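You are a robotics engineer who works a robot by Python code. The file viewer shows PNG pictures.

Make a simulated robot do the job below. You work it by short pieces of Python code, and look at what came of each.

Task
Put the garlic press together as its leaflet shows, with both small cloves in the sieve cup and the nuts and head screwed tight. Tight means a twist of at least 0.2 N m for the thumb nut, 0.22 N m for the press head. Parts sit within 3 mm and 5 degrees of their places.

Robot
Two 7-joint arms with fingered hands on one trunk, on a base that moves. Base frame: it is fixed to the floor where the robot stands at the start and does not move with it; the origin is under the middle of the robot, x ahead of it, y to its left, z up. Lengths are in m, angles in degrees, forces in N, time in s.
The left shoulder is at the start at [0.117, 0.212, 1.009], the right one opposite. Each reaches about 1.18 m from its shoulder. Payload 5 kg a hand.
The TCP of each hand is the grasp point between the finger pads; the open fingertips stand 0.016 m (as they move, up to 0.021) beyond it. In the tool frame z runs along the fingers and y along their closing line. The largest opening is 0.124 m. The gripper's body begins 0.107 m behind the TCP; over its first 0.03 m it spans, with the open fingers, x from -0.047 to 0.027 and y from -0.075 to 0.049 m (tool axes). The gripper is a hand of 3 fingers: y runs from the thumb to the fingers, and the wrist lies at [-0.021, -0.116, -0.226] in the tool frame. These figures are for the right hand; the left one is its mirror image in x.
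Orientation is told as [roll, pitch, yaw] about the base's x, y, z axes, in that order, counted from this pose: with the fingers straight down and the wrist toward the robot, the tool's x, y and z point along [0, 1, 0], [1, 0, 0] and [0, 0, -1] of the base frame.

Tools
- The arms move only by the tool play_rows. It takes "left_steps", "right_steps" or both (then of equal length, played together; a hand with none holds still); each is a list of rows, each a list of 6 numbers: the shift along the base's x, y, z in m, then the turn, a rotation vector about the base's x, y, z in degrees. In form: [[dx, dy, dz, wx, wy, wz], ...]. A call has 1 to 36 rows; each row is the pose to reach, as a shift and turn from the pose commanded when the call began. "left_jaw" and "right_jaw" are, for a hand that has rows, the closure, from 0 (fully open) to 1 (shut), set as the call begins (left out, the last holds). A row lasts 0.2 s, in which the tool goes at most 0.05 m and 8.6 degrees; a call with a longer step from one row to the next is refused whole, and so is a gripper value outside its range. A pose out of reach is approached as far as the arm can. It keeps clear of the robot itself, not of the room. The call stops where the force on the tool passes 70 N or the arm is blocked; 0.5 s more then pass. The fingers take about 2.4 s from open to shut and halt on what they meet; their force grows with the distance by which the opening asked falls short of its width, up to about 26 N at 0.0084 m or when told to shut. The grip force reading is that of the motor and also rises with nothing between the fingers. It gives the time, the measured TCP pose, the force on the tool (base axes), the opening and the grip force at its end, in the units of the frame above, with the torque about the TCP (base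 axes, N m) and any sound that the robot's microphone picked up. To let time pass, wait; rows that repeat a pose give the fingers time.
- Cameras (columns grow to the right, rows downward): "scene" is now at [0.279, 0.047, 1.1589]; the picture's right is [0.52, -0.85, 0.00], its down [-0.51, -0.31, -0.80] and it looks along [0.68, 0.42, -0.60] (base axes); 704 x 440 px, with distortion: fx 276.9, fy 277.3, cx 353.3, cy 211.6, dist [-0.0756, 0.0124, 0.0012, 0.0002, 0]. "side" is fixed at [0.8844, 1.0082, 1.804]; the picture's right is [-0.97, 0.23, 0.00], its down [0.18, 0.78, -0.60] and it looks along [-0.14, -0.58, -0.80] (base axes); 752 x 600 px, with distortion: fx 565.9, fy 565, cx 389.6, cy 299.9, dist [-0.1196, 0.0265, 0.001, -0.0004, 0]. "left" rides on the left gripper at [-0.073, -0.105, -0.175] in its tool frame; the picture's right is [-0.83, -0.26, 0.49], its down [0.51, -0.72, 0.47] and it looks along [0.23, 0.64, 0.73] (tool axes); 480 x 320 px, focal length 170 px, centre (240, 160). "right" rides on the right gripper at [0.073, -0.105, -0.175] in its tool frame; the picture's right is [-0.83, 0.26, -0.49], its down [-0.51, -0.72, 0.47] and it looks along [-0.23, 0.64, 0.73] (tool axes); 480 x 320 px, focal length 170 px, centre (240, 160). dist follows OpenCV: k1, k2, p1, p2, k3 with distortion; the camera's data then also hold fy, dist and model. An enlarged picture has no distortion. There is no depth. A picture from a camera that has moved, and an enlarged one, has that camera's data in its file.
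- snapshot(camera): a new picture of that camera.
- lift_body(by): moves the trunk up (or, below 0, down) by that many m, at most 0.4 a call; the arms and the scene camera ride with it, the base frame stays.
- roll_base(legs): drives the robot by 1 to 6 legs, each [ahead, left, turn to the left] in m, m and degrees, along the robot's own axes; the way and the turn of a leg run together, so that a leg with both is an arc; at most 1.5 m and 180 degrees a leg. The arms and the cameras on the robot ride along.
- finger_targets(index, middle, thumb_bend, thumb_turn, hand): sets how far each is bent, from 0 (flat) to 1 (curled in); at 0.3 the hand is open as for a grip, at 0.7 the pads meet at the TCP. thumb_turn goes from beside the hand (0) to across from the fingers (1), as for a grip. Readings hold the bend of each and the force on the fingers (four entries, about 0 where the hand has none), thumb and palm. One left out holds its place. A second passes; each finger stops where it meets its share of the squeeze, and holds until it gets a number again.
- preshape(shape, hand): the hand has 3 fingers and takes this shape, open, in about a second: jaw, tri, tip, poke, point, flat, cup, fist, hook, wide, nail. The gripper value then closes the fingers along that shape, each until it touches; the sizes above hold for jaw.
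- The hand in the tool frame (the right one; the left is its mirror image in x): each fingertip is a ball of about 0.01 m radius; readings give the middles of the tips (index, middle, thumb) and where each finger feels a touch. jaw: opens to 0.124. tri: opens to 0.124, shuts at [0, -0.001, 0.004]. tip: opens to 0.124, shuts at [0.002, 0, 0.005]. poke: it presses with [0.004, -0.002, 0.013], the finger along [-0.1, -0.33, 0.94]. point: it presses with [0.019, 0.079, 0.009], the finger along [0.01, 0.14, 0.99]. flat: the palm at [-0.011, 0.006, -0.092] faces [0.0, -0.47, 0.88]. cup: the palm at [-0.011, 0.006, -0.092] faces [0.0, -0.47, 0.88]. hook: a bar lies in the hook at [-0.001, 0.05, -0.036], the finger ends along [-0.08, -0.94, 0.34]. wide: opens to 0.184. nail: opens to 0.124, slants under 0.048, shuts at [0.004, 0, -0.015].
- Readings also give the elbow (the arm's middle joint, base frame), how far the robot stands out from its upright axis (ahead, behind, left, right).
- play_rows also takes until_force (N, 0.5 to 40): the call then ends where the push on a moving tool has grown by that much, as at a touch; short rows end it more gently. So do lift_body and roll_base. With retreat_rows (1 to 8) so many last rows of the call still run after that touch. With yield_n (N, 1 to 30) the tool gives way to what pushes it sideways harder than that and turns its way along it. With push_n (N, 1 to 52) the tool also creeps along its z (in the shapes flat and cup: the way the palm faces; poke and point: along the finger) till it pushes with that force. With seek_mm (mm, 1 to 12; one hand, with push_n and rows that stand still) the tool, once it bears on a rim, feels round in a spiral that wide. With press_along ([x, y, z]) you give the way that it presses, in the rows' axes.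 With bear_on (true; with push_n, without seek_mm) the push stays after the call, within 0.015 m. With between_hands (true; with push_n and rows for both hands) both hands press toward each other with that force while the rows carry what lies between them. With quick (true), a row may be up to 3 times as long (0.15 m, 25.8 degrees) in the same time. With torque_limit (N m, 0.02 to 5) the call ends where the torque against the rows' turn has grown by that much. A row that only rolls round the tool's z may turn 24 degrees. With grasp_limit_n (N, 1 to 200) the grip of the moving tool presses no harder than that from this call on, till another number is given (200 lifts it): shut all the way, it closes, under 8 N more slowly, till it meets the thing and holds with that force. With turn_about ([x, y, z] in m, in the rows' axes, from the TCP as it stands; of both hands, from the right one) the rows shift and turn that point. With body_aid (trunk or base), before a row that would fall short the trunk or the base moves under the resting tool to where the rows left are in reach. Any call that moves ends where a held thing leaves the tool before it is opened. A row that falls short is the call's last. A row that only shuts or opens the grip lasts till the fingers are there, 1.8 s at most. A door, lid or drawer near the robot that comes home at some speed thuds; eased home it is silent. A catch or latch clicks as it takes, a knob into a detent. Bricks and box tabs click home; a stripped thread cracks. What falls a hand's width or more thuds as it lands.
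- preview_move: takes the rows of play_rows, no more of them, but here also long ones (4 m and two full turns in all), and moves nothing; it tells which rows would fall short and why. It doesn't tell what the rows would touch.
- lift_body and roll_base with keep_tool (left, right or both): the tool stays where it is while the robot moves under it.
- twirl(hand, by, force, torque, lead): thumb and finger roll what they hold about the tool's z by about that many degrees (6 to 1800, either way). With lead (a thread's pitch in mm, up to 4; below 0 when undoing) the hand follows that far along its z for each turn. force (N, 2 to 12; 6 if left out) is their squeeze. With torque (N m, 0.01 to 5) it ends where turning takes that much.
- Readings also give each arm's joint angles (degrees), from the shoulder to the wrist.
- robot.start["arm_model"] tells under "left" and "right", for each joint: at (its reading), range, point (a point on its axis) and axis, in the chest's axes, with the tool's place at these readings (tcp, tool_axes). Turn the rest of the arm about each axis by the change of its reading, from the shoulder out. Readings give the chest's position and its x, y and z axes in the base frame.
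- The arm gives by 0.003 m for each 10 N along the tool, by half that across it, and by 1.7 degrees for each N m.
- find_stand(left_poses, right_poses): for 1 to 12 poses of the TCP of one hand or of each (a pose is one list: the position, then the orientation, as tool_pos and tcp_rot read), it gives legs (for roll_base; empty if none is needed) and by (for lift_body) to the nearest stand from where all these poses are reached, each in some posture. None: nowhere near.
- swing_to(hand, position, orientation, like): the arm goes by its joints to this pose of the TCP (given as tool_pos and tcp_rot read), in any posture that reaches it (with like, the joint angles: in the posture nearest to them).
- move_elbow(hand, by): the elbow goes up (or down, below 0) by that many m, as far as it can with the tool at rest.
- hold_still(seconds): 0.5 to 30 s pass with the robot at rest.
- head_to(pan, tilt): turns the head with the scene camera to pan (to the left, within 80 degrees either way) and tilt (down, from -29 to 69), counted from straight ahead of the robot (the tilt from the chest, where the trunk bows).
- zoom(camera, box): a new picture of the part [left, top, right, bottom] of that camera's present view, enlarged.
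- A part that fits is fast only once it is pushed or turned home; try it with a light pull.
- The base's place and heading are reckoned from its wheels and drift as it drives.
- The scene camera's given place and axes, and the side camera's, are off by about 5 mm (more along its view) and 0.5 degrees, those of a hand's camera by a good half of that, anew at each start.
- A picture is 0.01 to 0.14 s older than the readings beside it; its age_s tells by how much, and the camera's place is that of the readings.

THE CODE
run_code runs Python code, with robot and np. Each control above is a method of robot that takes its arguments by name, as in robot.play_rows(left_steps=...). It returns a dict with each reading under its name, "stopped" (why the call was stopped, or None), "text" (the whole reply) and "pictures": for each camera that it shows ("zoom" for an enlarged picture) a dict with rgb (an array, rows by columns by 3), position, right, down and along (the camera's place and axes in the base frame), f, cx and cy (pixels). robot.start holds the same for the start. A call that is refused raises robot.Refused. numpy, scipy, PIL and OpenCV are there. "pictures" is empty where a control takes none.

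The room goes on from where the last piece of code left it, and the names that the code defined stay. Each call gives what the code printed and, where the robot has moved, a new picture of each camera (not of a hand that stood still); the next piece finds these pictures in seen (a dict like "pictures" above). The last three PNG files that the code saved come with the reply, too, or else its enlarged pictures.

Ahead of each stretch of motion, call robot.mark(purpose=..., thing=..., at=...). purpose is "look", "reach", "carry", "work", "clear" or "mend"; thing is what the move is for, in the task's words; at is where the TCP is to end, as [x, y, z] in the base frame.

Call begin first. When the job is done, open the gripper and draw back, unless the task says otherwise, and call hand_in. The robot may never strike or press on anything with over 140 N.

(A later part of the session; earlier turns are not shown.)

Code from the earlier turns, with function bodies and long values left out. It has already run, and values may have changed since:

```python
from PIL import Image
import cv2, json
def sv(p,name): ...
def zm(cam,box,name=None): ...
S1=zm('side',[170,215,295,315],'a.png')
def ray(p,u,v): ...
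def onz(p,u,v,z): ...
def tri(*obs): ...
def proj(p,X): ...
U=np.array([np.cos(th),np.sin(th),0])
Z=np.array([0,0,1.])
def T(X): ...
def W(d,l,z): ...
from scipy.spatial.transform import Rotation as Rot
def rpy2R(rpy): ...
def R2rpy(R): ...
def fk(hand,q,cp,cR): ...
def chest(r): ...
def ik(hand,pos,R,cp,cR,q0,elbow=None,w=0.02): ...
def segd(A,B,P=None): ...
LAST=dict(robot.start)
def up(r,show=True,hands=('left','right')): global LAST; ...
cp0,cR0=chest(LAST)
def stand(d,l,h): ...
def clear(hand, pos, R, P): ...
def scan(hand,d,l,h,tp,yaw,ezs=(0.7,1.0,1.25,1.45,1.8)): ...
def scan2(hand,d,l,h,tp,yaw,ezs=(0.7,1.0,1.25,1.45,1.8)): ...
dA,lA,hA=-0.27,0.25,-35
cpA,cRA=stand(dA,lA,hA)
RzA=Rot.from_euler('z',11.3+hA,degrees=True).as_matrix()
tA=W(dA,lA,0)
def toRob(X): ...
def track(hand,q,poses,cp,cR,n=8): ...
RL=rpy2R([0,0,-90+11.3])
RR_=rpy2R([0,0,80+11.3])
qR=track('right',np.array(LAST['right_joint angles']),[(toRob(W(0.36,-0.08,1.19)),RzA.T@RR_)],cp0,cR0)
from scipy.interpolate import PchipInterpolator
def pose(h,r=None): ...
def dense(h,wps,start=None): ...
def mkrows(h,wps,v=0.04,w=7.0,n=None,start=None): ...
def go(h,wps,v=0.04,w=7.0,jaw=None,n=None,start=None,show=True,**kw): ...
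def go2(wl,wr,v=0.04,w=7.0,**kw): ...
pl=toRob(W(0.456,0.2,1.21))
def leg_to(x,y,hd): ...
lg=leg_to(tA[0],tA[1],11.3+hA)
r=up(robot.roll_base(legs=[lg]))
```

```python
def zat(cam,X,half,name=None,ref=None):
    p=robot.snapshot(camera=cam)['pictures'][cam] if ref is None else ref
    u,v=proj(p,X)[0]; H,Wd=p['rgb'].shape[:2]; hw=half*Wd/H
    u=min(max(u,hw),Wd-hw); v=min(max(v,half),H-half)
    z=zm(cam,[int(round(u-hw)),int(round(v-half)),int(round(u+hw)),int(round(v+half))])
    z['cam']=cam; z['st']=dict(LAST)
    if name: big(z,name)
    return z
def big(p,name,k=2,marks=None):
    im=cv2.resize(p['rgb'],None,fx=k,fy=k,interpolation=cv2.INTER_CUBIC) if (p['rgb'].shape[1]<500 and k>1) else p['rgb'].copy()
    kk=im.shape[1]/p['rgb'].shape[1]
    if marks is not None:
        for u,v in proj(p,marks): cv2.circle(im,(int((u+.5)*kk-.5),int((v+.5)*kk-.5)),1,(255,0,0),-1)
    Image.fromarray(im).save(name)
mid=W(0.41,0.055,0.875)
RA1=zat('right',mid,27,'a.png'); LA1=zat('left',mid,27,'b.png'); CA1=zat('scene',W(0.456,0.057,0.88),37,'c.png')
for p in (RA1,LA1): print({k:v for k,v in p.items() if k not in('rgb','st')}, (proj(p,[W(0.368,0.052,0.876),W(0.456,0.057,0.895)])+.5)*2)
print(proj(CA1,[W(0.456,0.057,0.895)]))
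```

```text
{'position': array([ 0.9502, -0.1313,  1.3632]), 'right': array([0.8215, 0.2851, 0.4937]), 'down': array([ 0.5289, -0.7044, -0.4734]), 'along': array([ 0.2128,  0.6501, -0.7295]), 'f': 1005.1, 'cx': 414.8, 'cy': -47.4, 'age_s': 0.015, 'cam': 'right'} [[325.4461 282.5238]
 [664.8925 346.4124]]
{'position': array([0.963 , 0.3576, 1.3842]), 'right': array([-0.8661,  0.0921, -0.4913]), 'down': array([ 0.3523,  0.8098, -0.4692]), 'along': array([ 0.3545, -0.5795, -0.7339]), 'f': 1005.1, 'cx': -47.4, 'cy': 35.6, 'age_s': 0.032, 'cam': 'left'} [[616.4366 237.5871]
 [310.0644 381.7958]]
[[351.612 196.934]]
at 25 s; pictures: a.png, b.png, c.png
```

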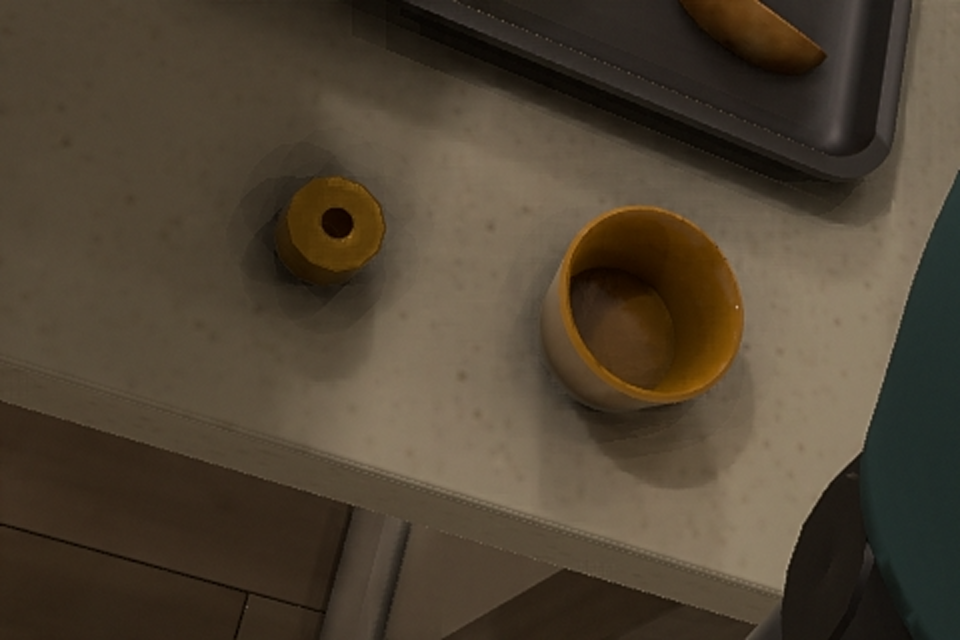

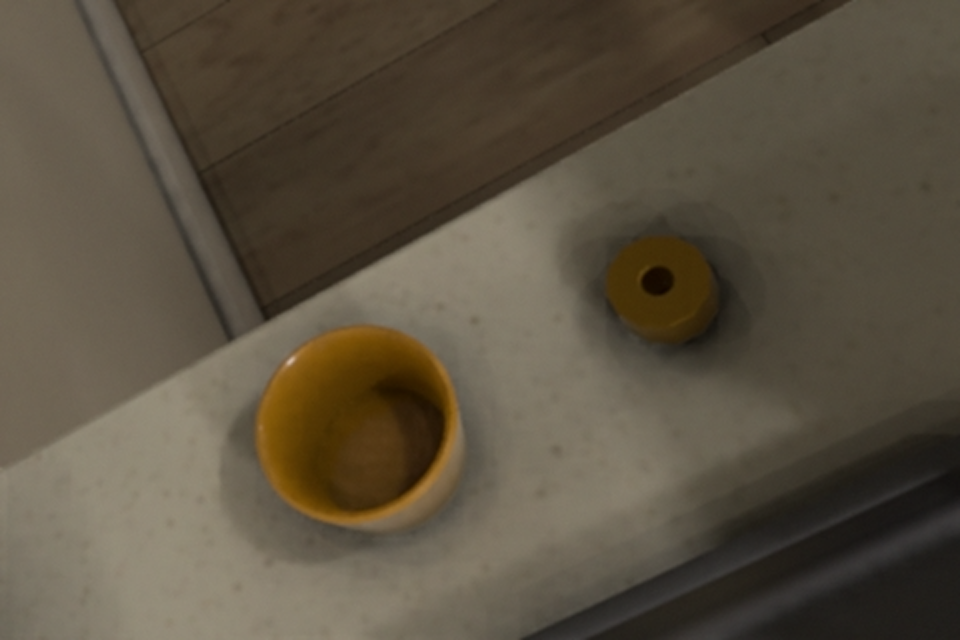

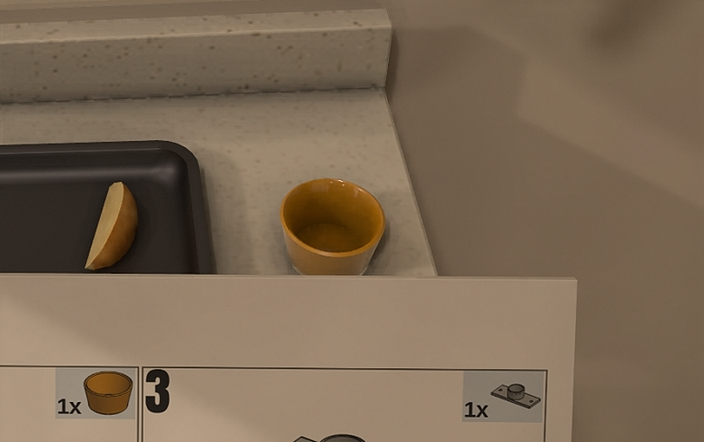

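```python
def h2(u,v): return (u/2,v/2)
print('nut',*[(T(X),e) for X,e in [tri((RA1,*h2(337.5,223)),(LA1,*h2(657,280)))]])
print('bowl',*[(T(X),e) for X,e in [tri((RA1,*h2(652,304.5)),(LA1,*h2(358,425.5)),(CA1,333,218))]])
print('bowl RL',*[(T(X),e) for X,e in [tri((RA1,*h2(652,304.5)),(LA1,*h2(358,425.5)))]])
def circ(p,pts,z,k=1):
    Q=np.array([onz(p,u/k,v/k,z) for u,v in pts])[:,:2]
    A=np.c_[2*Q,np.ones(len(Q))];s=np.linalg.lstsq(A,(Q**2).sum(1),rcond=None)[0]
    c=s[:2];r=np.sqrt(s[2]+c@c); return np.array([*c,z]),r,np.std(np.linalg.norm(Q-c,axis=1))
for z in (0.89,0.895,0.9):
    c,r,e=circ(RA1,[(640,206),(744,318),(662,404),(560,290),(580,228),(712,240),(595,372),(722,378)],z,2);print('R',T(c),r,e)
    c,r,e=circ(LA1,[(362,325),(460,418),(352,527),(256,432),(290,355),(435,355),(285,498),(430,492)],z,2);print('L',T(c),r,e)
c,r,e=circ(RA1,[(335,176),(385,226),(340,272),(288,222),(303,187),(372,193),(300,253),(376,255)],0.876,2);print('nut',T(c),r,e)
# side view: heights
for nm,p,top,bot in [('nut',S1,(449,159),None)]:
    c,r,e=circ(S1,[(413,165),(425,142),(447,134),(470,138),(485,157),(472,178),(448,185),(425,181)],0.876);print(c,r,e)
    for z in (0.858,0.86,0.862):
        print(z,circ(S1,[(420,190),(432,203),(452,208),(475,202),(490,182)],z))
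c,r,e=circ(S1,[(138,220),(160,178),(222,154),(270,166),(292,200),(265,248),(200,268),(155,252)],0.895);print(c,r,e)
print(circ(S1,[(175,283),(200,300),(232,306),(270,292),(294,258)],0.86))
```

```text
nut (array([0.3658, 0.0685, 0.8765]), [0.001, 0.001])
bowl (array([0.4513, 0.0695, 0.8864]), [0.0027, 0.0014, 0.0027])
bowl RL (array([0.4518, 0.0709, 0.8876]), [0.0015, 0.0015])
R [0.4527 0.0704 0.89  ] 0.02775522148285927 0.0002940414076473127
L [0.4503 0.0717 0.89  ] 0.027852707886416646 0.00025442902135168173
R [0.4508 0.068  0.895 ] 0.027461949911820924 0.0002909344612436279
L [0.4496 0.0741 0.895 ] 0.027570911974952397 0.0002518548709939804
R [0.4488 0.0655 0.9   ] 0.027168678340772533 0.0002878275148399021
L [0.4488 0.0766 0.9   ] 0.027289116063554792 0.00024928072063621124
nut [0.3669 0.0684 0.876 ] 0.01314260752798667 0.00012871875023095003
[1.0049 0.0996 0.876 ] 0.013498557015719094 0.0003547785667045793
0.858 (array([1.0056, 0.0945, 0.858 ]), np.float64(0.013496913344393492), np.float64(0.0002380943769721587))
0.86 (array([1.0053, 0.0964, 0.86  ]), np.float64(0.013468378643928986), np.float64(0.00023759100619592604))
0.862 (array([1.0051, 0.0983, 0.862 ]), np.float64(0.013439843943414766), np.float64(0.00023708763542001085))
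[1.0883 0.1239 0.895 ] 0.02799686071979594 0.0005015137148720226
(array([1.0901, 0.1173, 0.86  ]), np.float64(0.022659057378823014), np.float64(0.0005023625581573316))
at 25 s; pictures: none, as the robot has not moved
```

```python
print('leaf corner',*[(T(X),e) for X,e in [tri((seen['left'],347,80),(CA1,576,280))]])
cp,cR=chest(LAST)
track('right',np.array(LAST['right_joint angles']),[(W(0.364,0.025,1.02),RR_),(W(0.366,0.068,0.92),RR_),(W(0.366,0.068,0.877),RR_)],cp,cR)
robot.mark(purpose='reach',thing='thumb nut',at=list(W(0.366,0.068,0.877)))
r=go('right',[(W(0.364,0.025,1.02),RR_),(W(0.366,0.068,0.92),RR_)],jaw=0.6,v=0.035)
print(r['right_fingertips'])
RA2=zat('right',W(0.366,0.068,0.885),45,'a.png'); LA2=zat('left',W(0.366,0.068,0.90),27,'b.png'); SA2=zat('side',np.array([1.005,0.0996,0.90]),50,'c.png')
```

```text
leaf corner (array([0.2067, 0.047 , 1.1188]), [0.002, 0.002])
  right [0.364 0.025 1.02 ] q [ 85.  14. -81.  75. 106. -70. -60.] E [-0.05 -0.25  1.25] err 0.000 clear 0.105
  right [0.366 0.068 0.92 ] q [ 79.  10. -85.  71. 102. -64. -62.] E [-0.04 -0.22  1.2 ] err 0.000 clear 0.065
  right [0.366 0.068 0.877] q [ 76.   9. -85.  68. 101. -63. -65.] E [-0.04 -0.21  1.18] err 0.000 clear 0.061
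t 27.3 stopped: None
  right pos [1.0018, 0.1138, 0.9176] T [0.368  0.0665 0.9176] rot [0.1, -0.1, 91.2] F [0.0, 0.4, 0.1] M [-0.01, -0.01, 0.0] w 0.0508 gf 0.0
    q [78.0, 9.4, -83.7, 70.7, 101.1, -65.0, -62.1] elbowT [-0.0388 -0.217   1.1898]
[[0.0007, 0.0345, 0.0052], [-0.0133, -0.0039, -0.0571], [0.0004, -0.0355, 0.0027]]
at 27 s; pictures: scene, right, side, a.png, b.png, c.png
```

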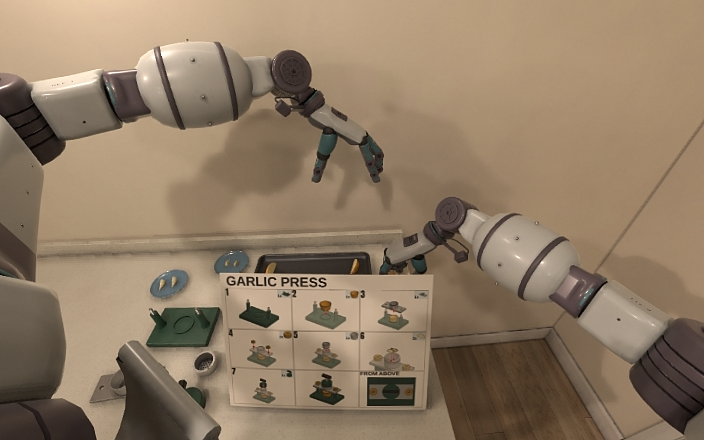

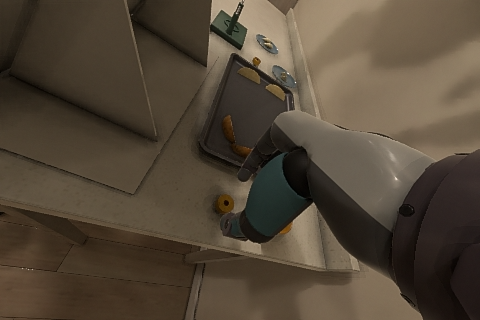

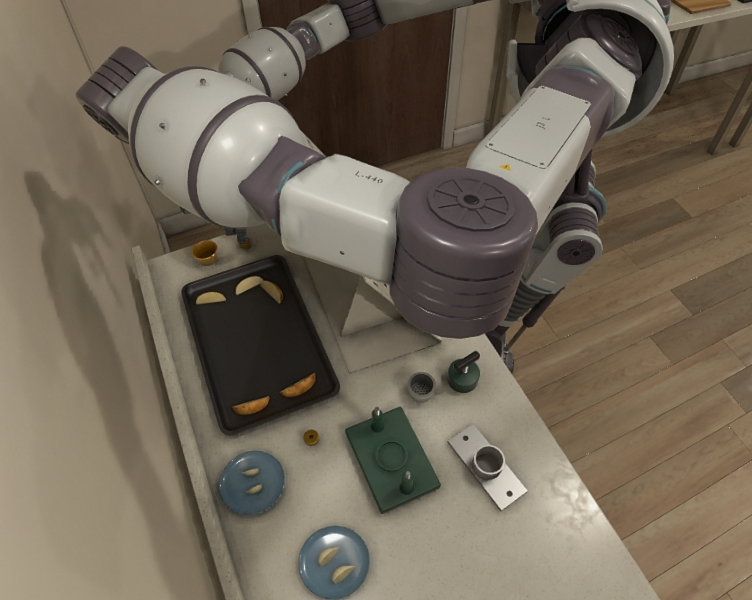

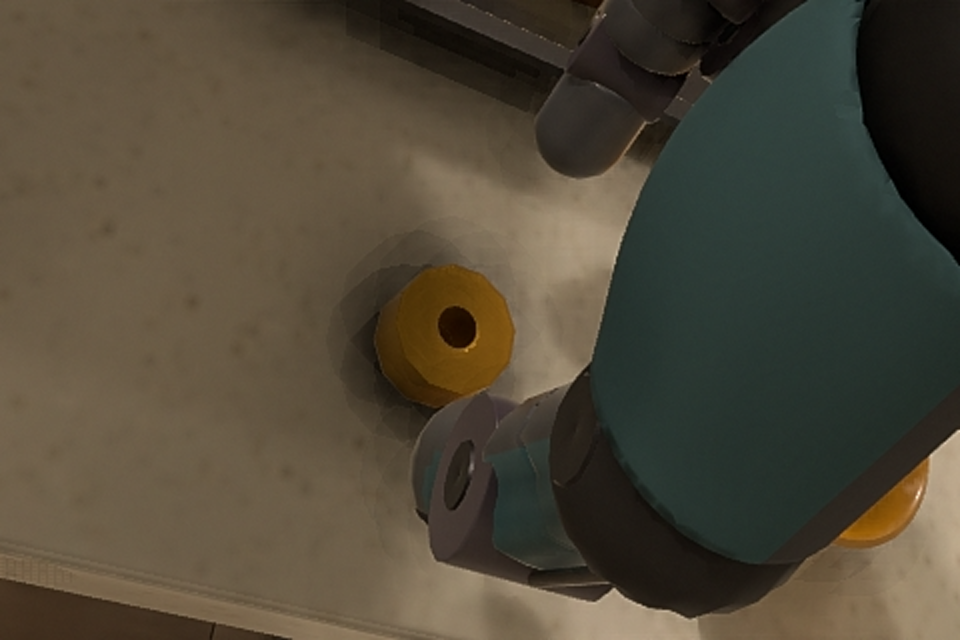

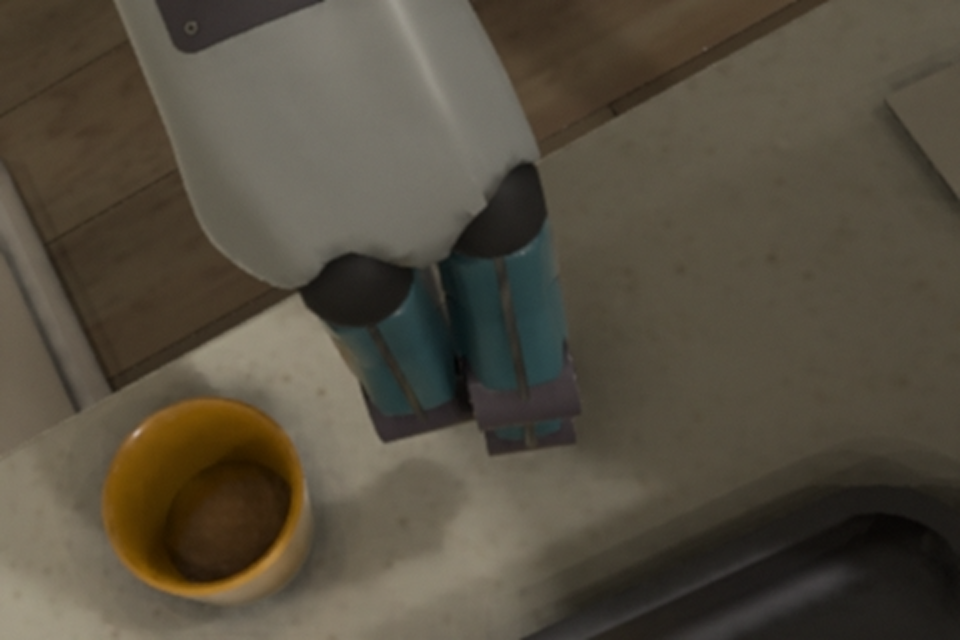

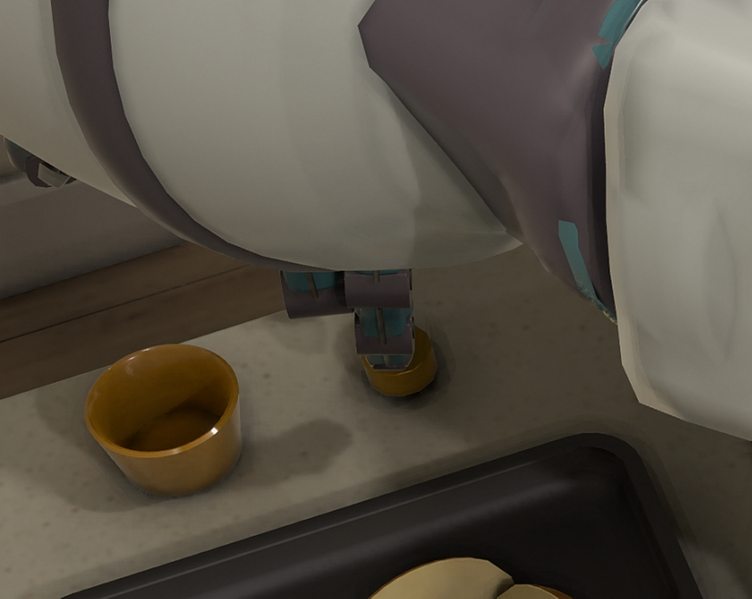

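```python
def tips(h,r=None):
    r=LAST if r is None else r
    p,R=pose(h,r); return np.array([p+R@np.array(t) for t in r[h+'_fingertips']])
print(RA2['f'],proj(RA2,tips('right'))*2)
pts=np.array([(535,128),(541,155),(558,172),(581,178),(604,173),(622,157),(543,105)],float)
A=np.c_[2*pts,np.ones(len(pts))];s=np.linalg.lstsq(A,(pts**2).sum(1),rcond=None)[0];print(s[:2],np.sqrt(s[2]+s[:2]@s[:2]))
print('nut',*[(T(X),e) for X,e in [tri((RA1,*h2(337.5,223)),(LA1,*h2(657,280)),(RA2,*h2(457.5,327)))]])
print('nut R only',*[(T(X),e) for X,e in [tri((RA1,*h2(337.5,223)),(RA2,*h2(457.5,327)))]])
for z in (0.872,0.876,0.88):
    c,r_,e=circ(RA2,[(455,265),(483,273),(505,298),(515,330),(509,363),(489,387),(431,383),(408,359),(398,326),(405,294),(427,271)],z,2);print(T(c),r_,e)
print(T(tips('right')[0]),T(tips('right')[2]))
print(proj(SA2,tips('right')))
```

```text
603.1 [[601.9488 133.4984]
 [846.2577 215.5793]
 [507.1409 471.838 ]]
[582.1324 131.1975] 47.24947934642811
nut (array([0.3655, 0.0686, 0.876 ]), [0.0014, 0.0006, 0.0008])
nut R only (array([0.369 , 0.0734, 0.8654]), [0.0002, 0.0002])
[0.3664 0.0704 0.872 ] 0.013329893356398056 0.00015696814575701508
[0.3648 0.0687 0.876 ] 0.013088628318289306 0.00015412709334506917
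[0.3632 0.067  0.88  ] 0.012847363280157776 0.00015128604093315085
[0.3733 0.1006 0.9125] [0.3613 0.0316 0.9148]
[[398.8146 374.6295]
 [311.665  185.927 ]
 [378.     236.6684]]
at 27 s; pictures: none, as the robot has not moved
```

```python
r=go('right',[(W(0.3698,0.070,0.900),RR_),(W(0.3698,0.070,0.872),RR_)],v=0.005,until_force=2.0)
print(r['text'][:200]); print(r['right_finger forces'],r['right_fingertips'])
RA3=zat('right',W(0.369,0.07,0.875),40,'a.png'); SA3=zat('side',np.array([1.005,0.0996,0.88]),50,'c.png')
```

```text
t 30.1 stopped: stopped in row 11 (right hand): the force on the tool changed by as much as was asked; the commanded pose now lies on the row's line, as far along as the tool got
  right pos [1.0027, 0.1179, 0.8769] T [0.3696 0.0703 0.8769] rot [0.1, -0.2, 91.2] F [-0.4, 0.2, 1.4] M [0.03, 0.06, 0.0] w 0.0515 gf 0.0
    q [75.8, 8.2, -84.7, 67.5, 100.6, -63.3, -65.0] elbowT [-0.0378 -0.2045  1.1704]
time: 30.1
left_tool_pos: [1.0565, 0.2711, 1.2093]
left_tcp_rot: [0.0, 0.2, -78.4]
left_contact_force: [0.2, 0.6, 0.6]
left_moment: [-0.01, -0.02, -0.04]
left_grip_width: 0.1234
left_grasp_force: 0.1

[0.6, 0.1, 0.0, 0.0, 0.0, 0.0] [[0.0004, 0.0334, 0.0045], [-0.0133, -0.0039, -0.0571], [0.0004, -0.0355, 0.0027]]
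at 30 s; pictures: scene, right, side, a.png, c.png
```

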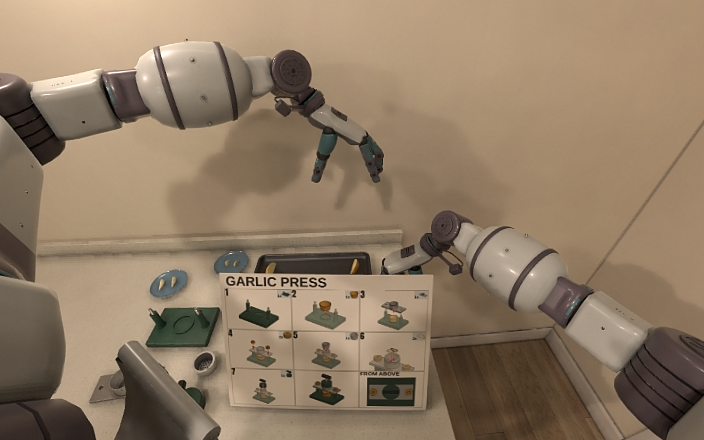

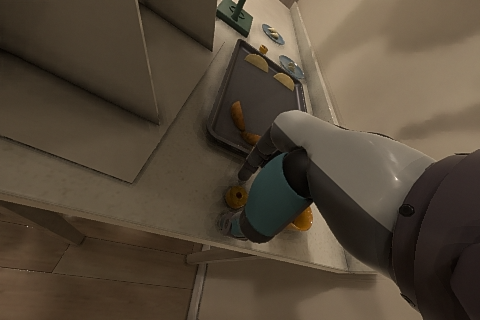

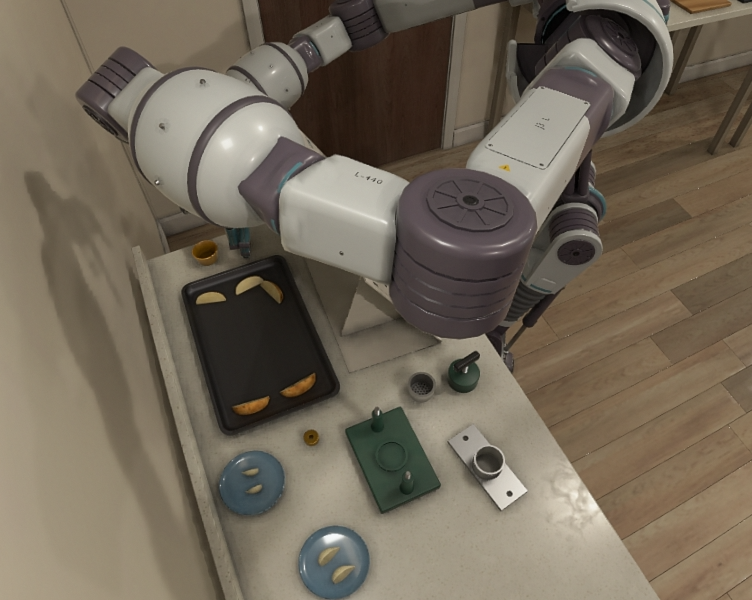

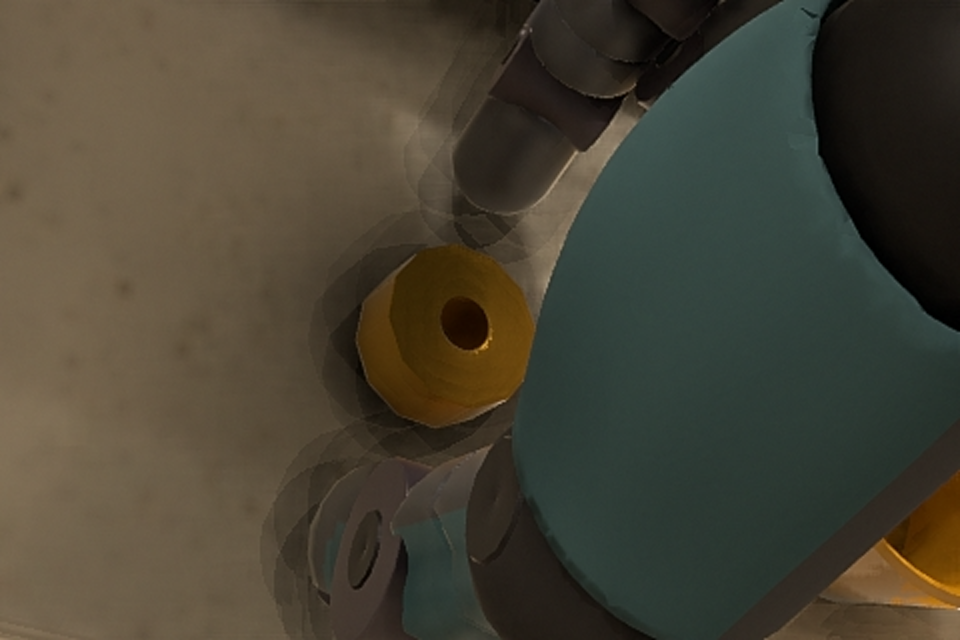

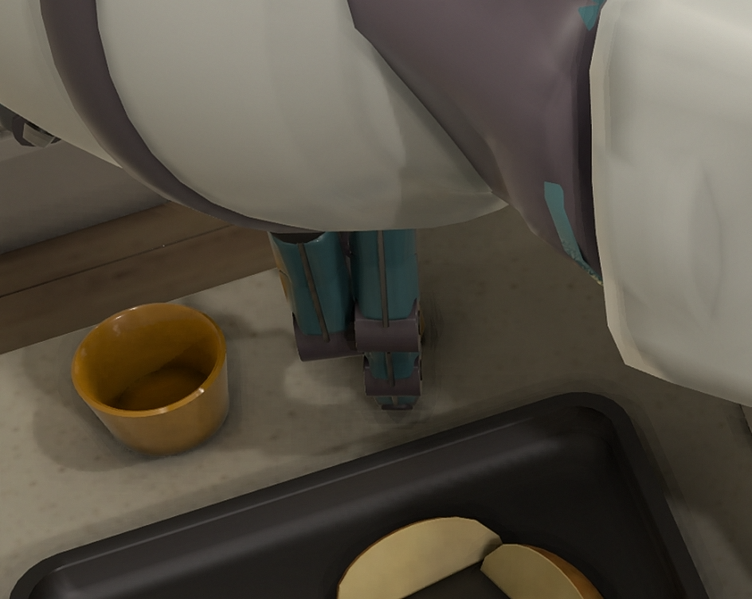

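```python
CAL={'right':np.array([-0.004,-0.0005,0,0,0,0.]),'left':np.zeros(6),'scene':np.zeros(6),'side':np.zeros(6)}
# correction in the camera's own axes: the camera truly lies at position - t  (t: right, down, along), turned by rv (deg)
def cor(p,c=None,cam=None):
    c=CAL[cam or p['cam']] if c is None else c
    B=np.array([p['right'],p['down'],p['along']]).T
    B2=B@Rot.from_rotvec(c[3:],degrees=True).as_matrix()
    q=dict(p); q['position']=np.array(p['position'])-B@c[:3]; q['right'],q['down'],q['along']=B2.T
    return q
def c2d(pts):
    pts=np.array(pts,float);A=np.c_[2*pts,np.ones(len(pts))];s=np.linalg.lstsq(A,(pts**2).sum(1),rcond=None)[0];return s[:2],np.sqrt(s[2]+s[:2]@s[:2])
print(proj(cor(RA3),tips('right'))*2,c2d([(453,160),(459,186),(478,207),(505,214),(531,206),(550,187),(460,137)]))
for z in (0.874,0.8755,0.877):
    X=onz(cor(RA3),465/2,323/2,z); p,R=pose('right'); print(z,T(X),R.T@(X-p), circ(cor(RA3),[(415,253),(452,245),(488,254),(520,283),(533,321),(527,366),(503,400),(432,394),(402,362),(388,320),(395,280)],z,2)[1:])
```

```text
[[503.6974 155.8014]
 [767.2583 238.5149]
 [389.8957 527.4648]] (array([504.459 , 162.5698]), np.float64(51.382939674816136))
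0.874 [0.3709 0.0696 0.874 ] [-0.0013 -0.0006  0.0029] (np.float64(0.013379152111325492), np.float64(0.00029527319838391404))
0.8755 [0.3701 0.0688 0.8755] [-0.0007 -0.0014  0.0014] (np.float64(0.013267180810720203), np.float64(0.00029280203102142603))
0.877 [0.3694 0.068  0.877 ] [-0.0001 -0.0023 -0.0001] (np.float64(0.013155209510151972), np.float64(0.0002903308636587336))
at 30 s; pictures: none, as the robot has not moved
```

```python
r=up(robot.play_rows(right_steps=[[*(0.0008*U+0.0003*Z),0,0,0]]*5,right_jaw=1.0,grasp_limit_n=10),hands=('right',))
print(r['right_finger forces'],r['right_fingertips'])
print([l for l in r['text'].split('\n') if 'touch' in l])
RA4=zat('right',W(0.369,0.07,0.875),40,'a.png')
```

```text
t 33.1 stopped: None
  right pos [1.0021, 0.1179, 0.8766] T [0.3691 0.0705 0.8766] rot [0.1, -0.2, 91.2] F [-0.7, -0.2, 0.6] M [0.01, 0.01, -0.02] w 0.0223 gf 10.4
    q [75.8, 8.2, -84.7, 67.5, 100.6, -63.3, -64.9] elbowT [-0.0402 -0.206   1.1765]
[8.2, 0.0, 0.0, 0.0, 7.6, 0.0] [[0.0018, 0.0195, 0.0047], [-0.0123, -0.0038, -0.0698], [-0.001, -0.0217, 0.0026]]
['right_touch: [[0.0014, 0.0134, 0.0059], -, [0.0025, -0.0137, 0.0029]]']
at 33 s; pictures: scene, right, side, a.png
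```

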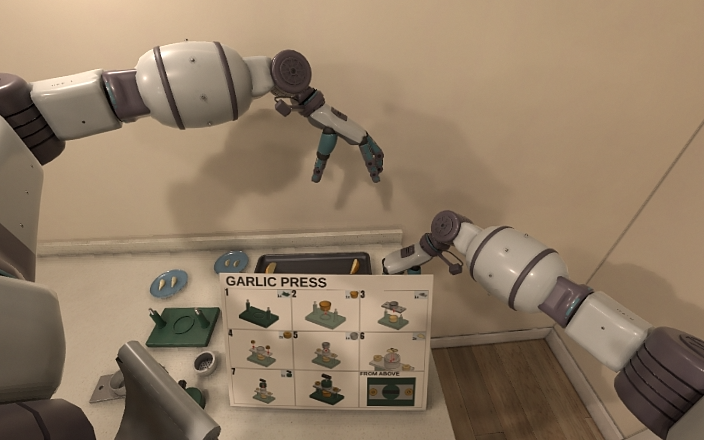

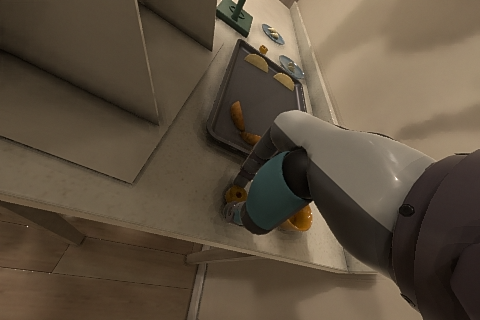

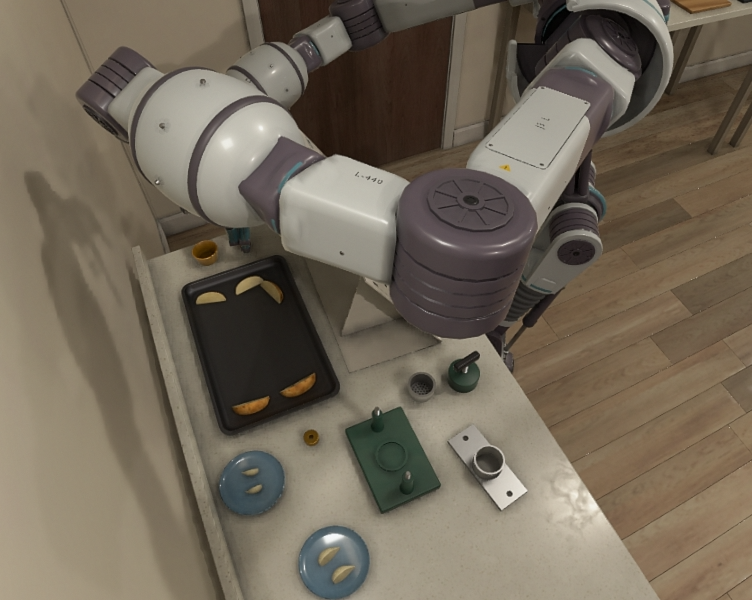

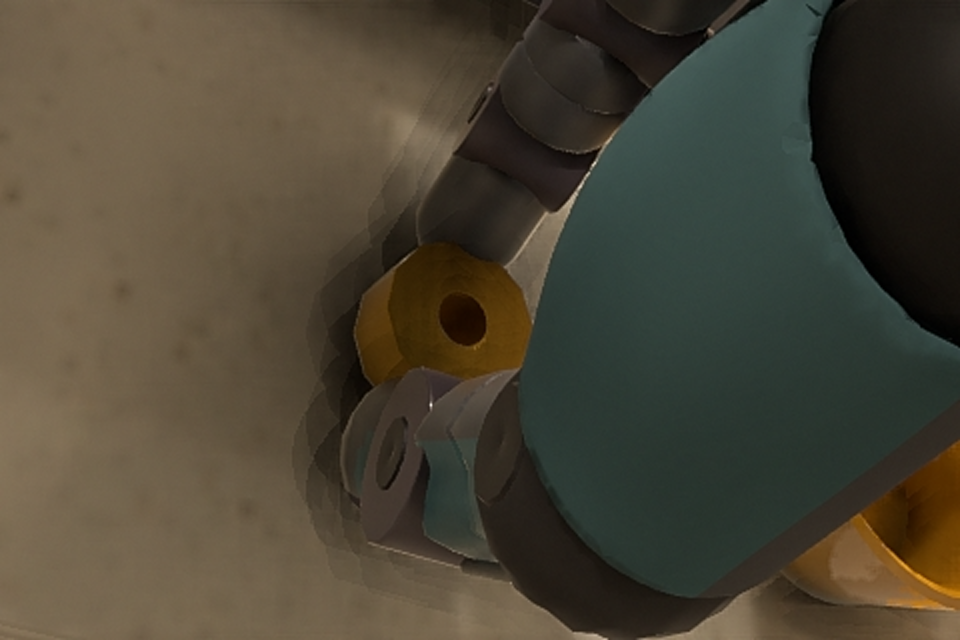

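```python
print(T(circ(cor(RA1),[(640,206),(744,318),(662,404),(560,290),(580,228),(712,240),(595,372),(722,378)],0.8905,2)[0]))
cp,cR=chest(LAST)
wl=[(W(0.452,0.13,1.08),RL),(W(0.4515,0.072,0.935),RL)]
track('left',np.array(LAST['left_joint angles']),wl+[(W(0.4515,0.072,0.886),RL)],cp,cR)
wr=[(W(0.369,0.066,0.92),RR_),(W(0.355,-0.04,1.04),RR_),(W(0.33,-0.10,1.18),RR_)]
track('right',np.array(LAST['right_joint angles']),wr,cp,cR)
rr=mkrows('right',wr,v=0.032); ll=mkrows('left',wl,v=0.035)
dl=6; n=max(len(rr),len(ll)+dl)
ll=[[0]*6]*dl+ll; ll+= [ll[-1]]*(n-len(ll)); rr+=[rr[-1]]*(n-len(rr)); print(n)
robot.mark(purpose='reach',thing='bowl',at=list(W(0.4515,0.072,0.886)))
r=up(robot.play_rows(left_steps=ll,right_steps=rr,left_jaw=0.28))
print(r['left_fingertips'],r['right_fingertips'])
LA3=zat('left',W(0.452,0.072,0.905),55,'a.png'); RA5=zat('right',pose('right')[0],40,'b.png'); RA6=zat('right',W(0.452,0.072,0.90),27,'c.png')
```

```text
[0.4568 0.0711 0.8905]
  left [0.452 0.13  1.08 ] q [ 117.   64. -120.  101.  114.  -41.  -32.] E [0.29 0.63 1.42] err 0.000 clear 0.170
  left [0.4515 0.072  0.935 ] q [ 104.   54. -121.   93.  114.  -28.  -35.] E [0.32 0.55 1.37] err 0.000 clear 0.126
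  left [0.4515 0.072  0.886 ] q [  99.   52. -120.   90.  115.  -25.  -38.] E [0.32 0.54 1.34] err 0.000 clear 0.105
  right [0.369 0.066 0.92 ] q [ 78.   9. -84.  71. 101. -65. -62.] E [-0.04 -0.22  1.19] err 0.000 clear 0.061
  right [ 0.355 -0.04   1.04 ] q [ 85.  18. -79.  74. 108. -74. -64.] E [-0.07 -0.28  1.26] err 0.000 clear 0.080
  right [ 0.33 -0.1   1.18] q [ 94.  23. -74.  76. 114. -83. -61.] E [-0.09 -0.31  1.33] err 0.000 clear 0.120
17
t 37.7 stopped: None
  left pos [1.0824, 0.1364, 0.9366] T [0.4514 0.0729 0.9366] rot [0.1, 0.2, -78.4] F [0.4, -0.2, -0.1] M [-0.01, 0.01, -0.02] w 0.089 gf 0.1
    q [104.0, 53.9, -121.2, 92.8, 113.0, -28.0, -33.5] elbowT [0.3224 0.5503 1.3681]
  right pos [0.9977, -0.0566, 1.1814] T [ 0.3306 -0.0998  1.1814] rot [-0.1, 0.4, 91.6] F [-0.9, -0.2, -0.3] M [-0.02, 0.0, -0.03] w 0.0218 gf 10.0
    q [93.7, 22.6, -74.3, 76.2, 113.1, -83.8, -61.5] elbowT [-0.0927 -0.3115  1.3291]
[[-0.0073, 0.0539, 0.005], [0.0159, 0.0542, 0.0048], [-0.0004, -0.0551, 0.004]] [[0.0018, 0.0195, 0.0047], [-0.0131, -0.0027, -0.0708], [0.0001, -0.0207, 0.0036]]
at 38 s; pictures: scene, right, left, side, a.png, b.png, c.png
```

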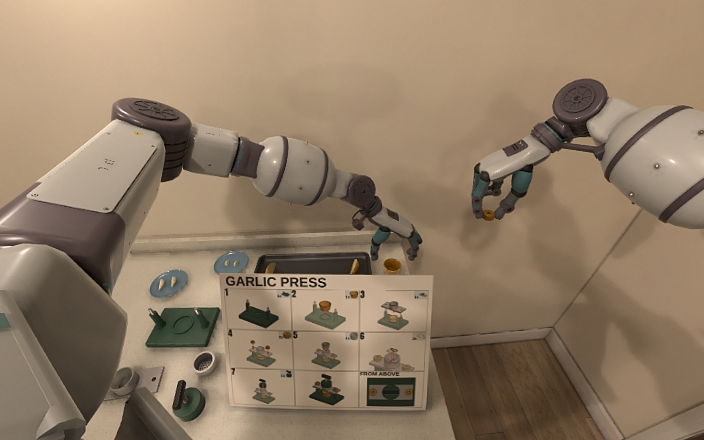

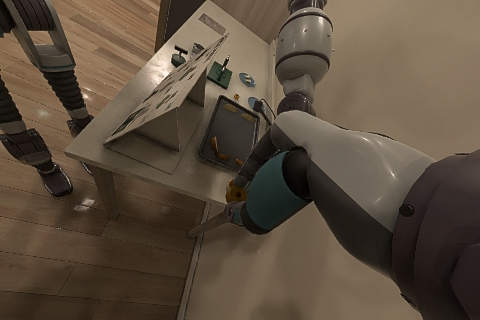

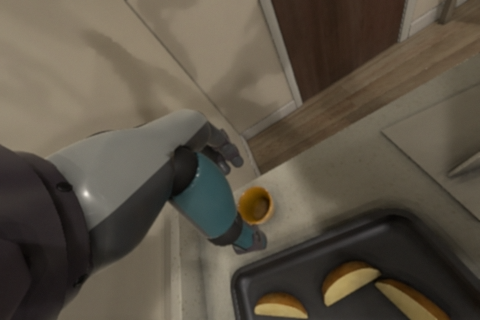

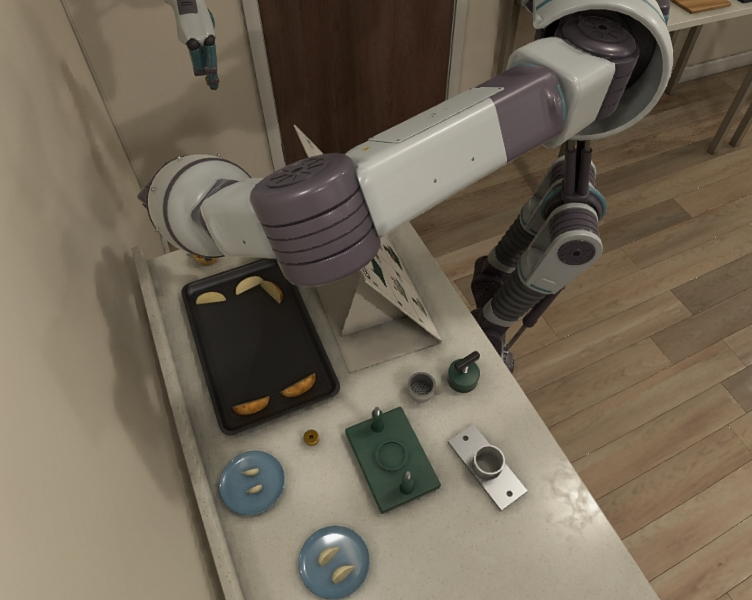

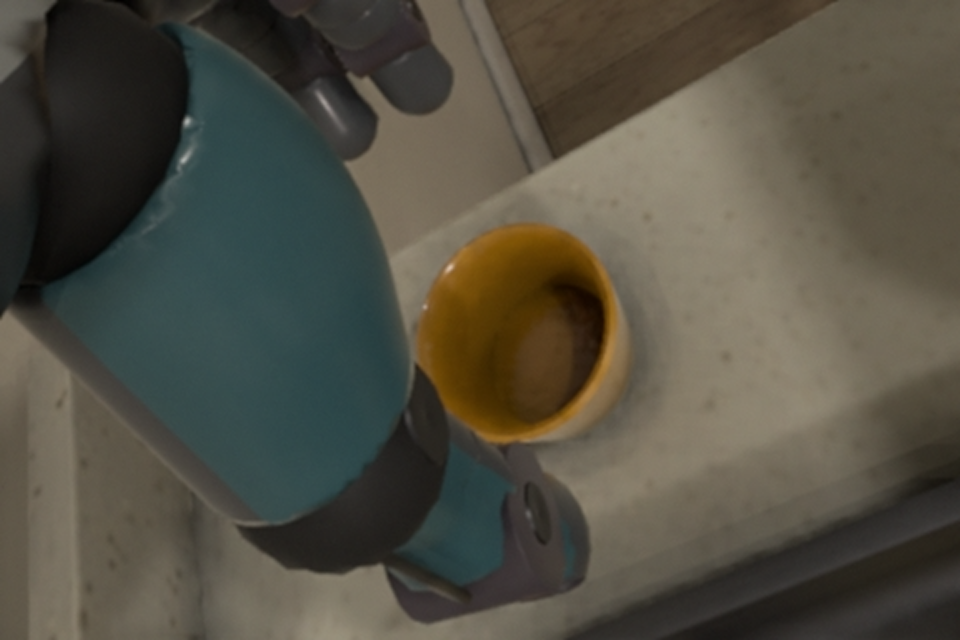

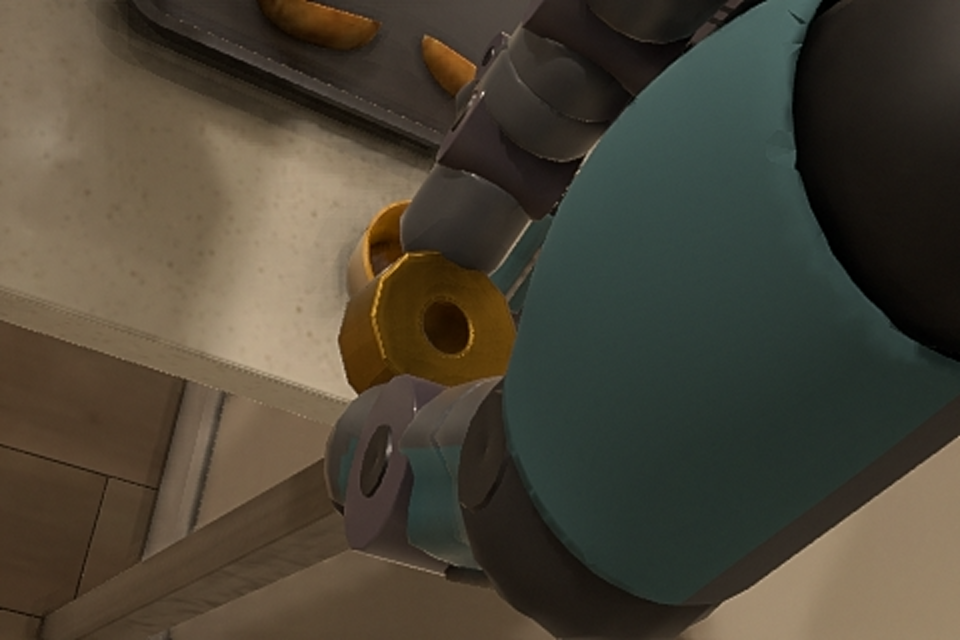

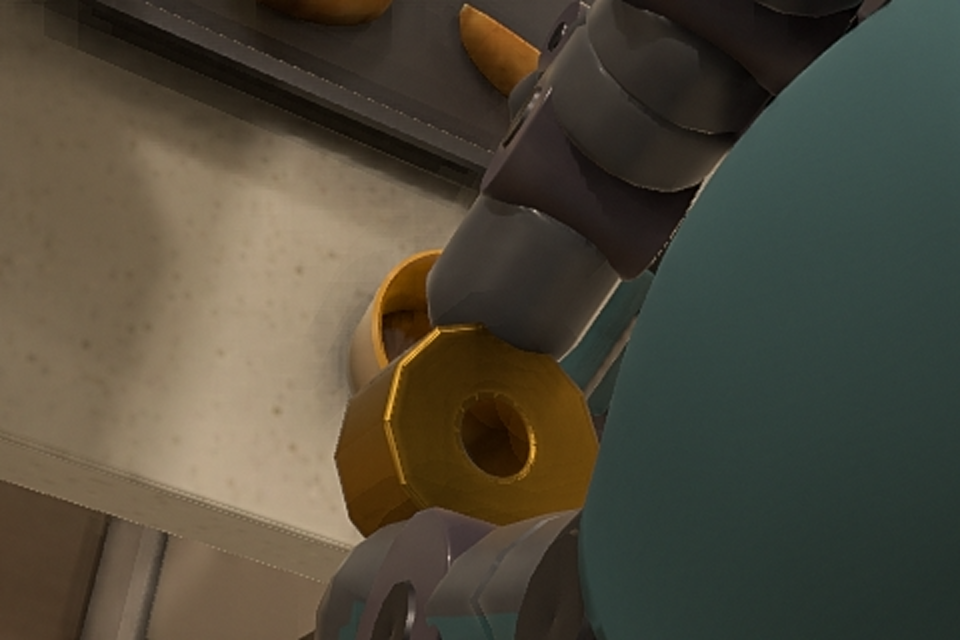

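```python
print(LA3['f'],proj(LA3,tips('left'))*2)
print(c2d([(453,75),(448,96),(436,109),(416,114),(396,107),(384,94),(447,58)]),c2d([(378,120),(373,143),(360,156),(345,160),(373,106)]))
rim=[(525,223),(575,237),(606,275),(617,330),(600,385),(555,428),(505,443),(418,335),(430,290),(470,243)]
for z in (0.888,0.8905,0.893):
    c,r_,e=circ(LA3,rim,z,2);print(T(c),r_,e)
print('tray',T(onz(LA3,620/2,622/2,0.8825)),T(onz(LA3,950/2,481/2,0.8825)))
CA2=zat('scene',W(0.452,0.072,0.91),37,'c.png'); print(proj(CA2,tips('left')))
```

```text
493.4 [[396.8356  86.6757]
 [321.4998 131.0164]
 [506.357  546.4086]]
(array([416.8039,  77.8538]), np.float64(36.23661114365924)) (array([342.8029, 124.6864]), np.float64(35.488709688032856))
[0.451  0.0696 0.888 ] 0.027534106401299416 0.0001408437449306008
[0.4501 0.0708 0.8905] 0.02722403763550819 0.00013925766672192065
[0.4493 0.072  0.893 ] 0.026913968869704482 0.0001376715885132496
tray [0.4517 0.1374 0.8825] [0.3785 0.1372 0.8825]
[[454.4253 198.1607]
 [445.5073 166.5517]
 [246.7967 195.4187]]
at 38 s; pictures: c.png
```

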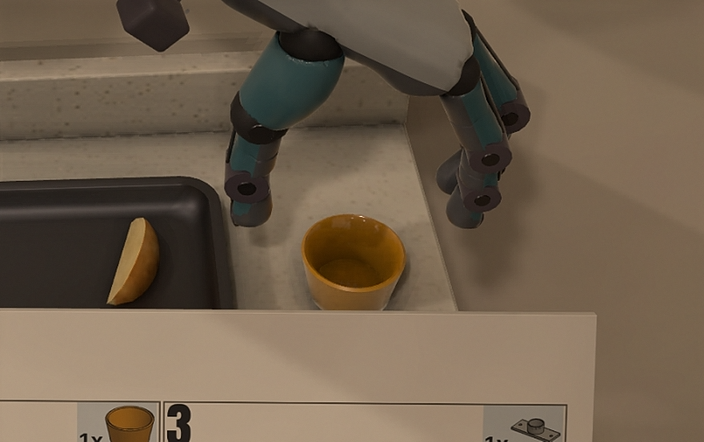

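```python
CAL['left']=np.array([0.005,-0.002,0,0,0,0.])
print(T(circ(cor(LA3),rim,0.8905,2)[0]))
r=go('left',[(W(0.4515,0.0715,0.886),RL)],v=0.008,jaw=0.41,until_force=4)
if r['stopped'] is None:
    r=up(robot.play_rows(left_steps=[[0]*6]*5,left_jaw=1.0,grasp_limit_n=10),hands=('left',))
    print(r['left_finger forces'],r['left_fingertips'],r.get('left_touch'))
LA4=zat('left',pose('left')[0],55,'a.png'); CA3=zat('scene',W(0.452,0.072,0.91),37,'c.png')
```

```text
[0.4558 0.0702 0.8905]
t 40.6 stopped: None
  left pos [1.0833, 0.1345, 0.8843] T [0.4519 0.0708 0.8843] rot [0.0, -0.4, -78.8] F [0.7, 0.5, 0.6] M [-0.03, 0.01, 0.03] w 0.0734 gf 0.0
    q [97.9, 52.3, -119.3, 89.3, 114.9, -25.3, -38.4] elbowT [0.3232 0.5368 1.3385]
t 42.8 stopped: None
  left pos [1.0819, 0.1347, 0.8845] T [0.4506 0.0713 0.8845] rot [0.0, -0.4, -78.8] F [0.6, 0.0, 0.0] M [0.0, -0.02, 0.03] w 0.0433 gf 9.8
    q [97.9, 52.4, -119.4, 89.4, 114.8, -25.3, -38.2] elbowT [0.3232 0.5368 1.3385]
[5.2, 3.9, 0.0, 0.0, 9.5, 0.0] [[-0.008, 0.0297, 0.0045], [0.0162, 0.0312, 0.0055], [0.0006, -0.035, 0.003]] [[-0.0058, 0.0228, 0.0029], [0.013, 0.0241, 0.0036], [0.0012, -0.0273, 0.0028]]
at 43 s; pictures: scene, left, side, a.png, c.png
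```

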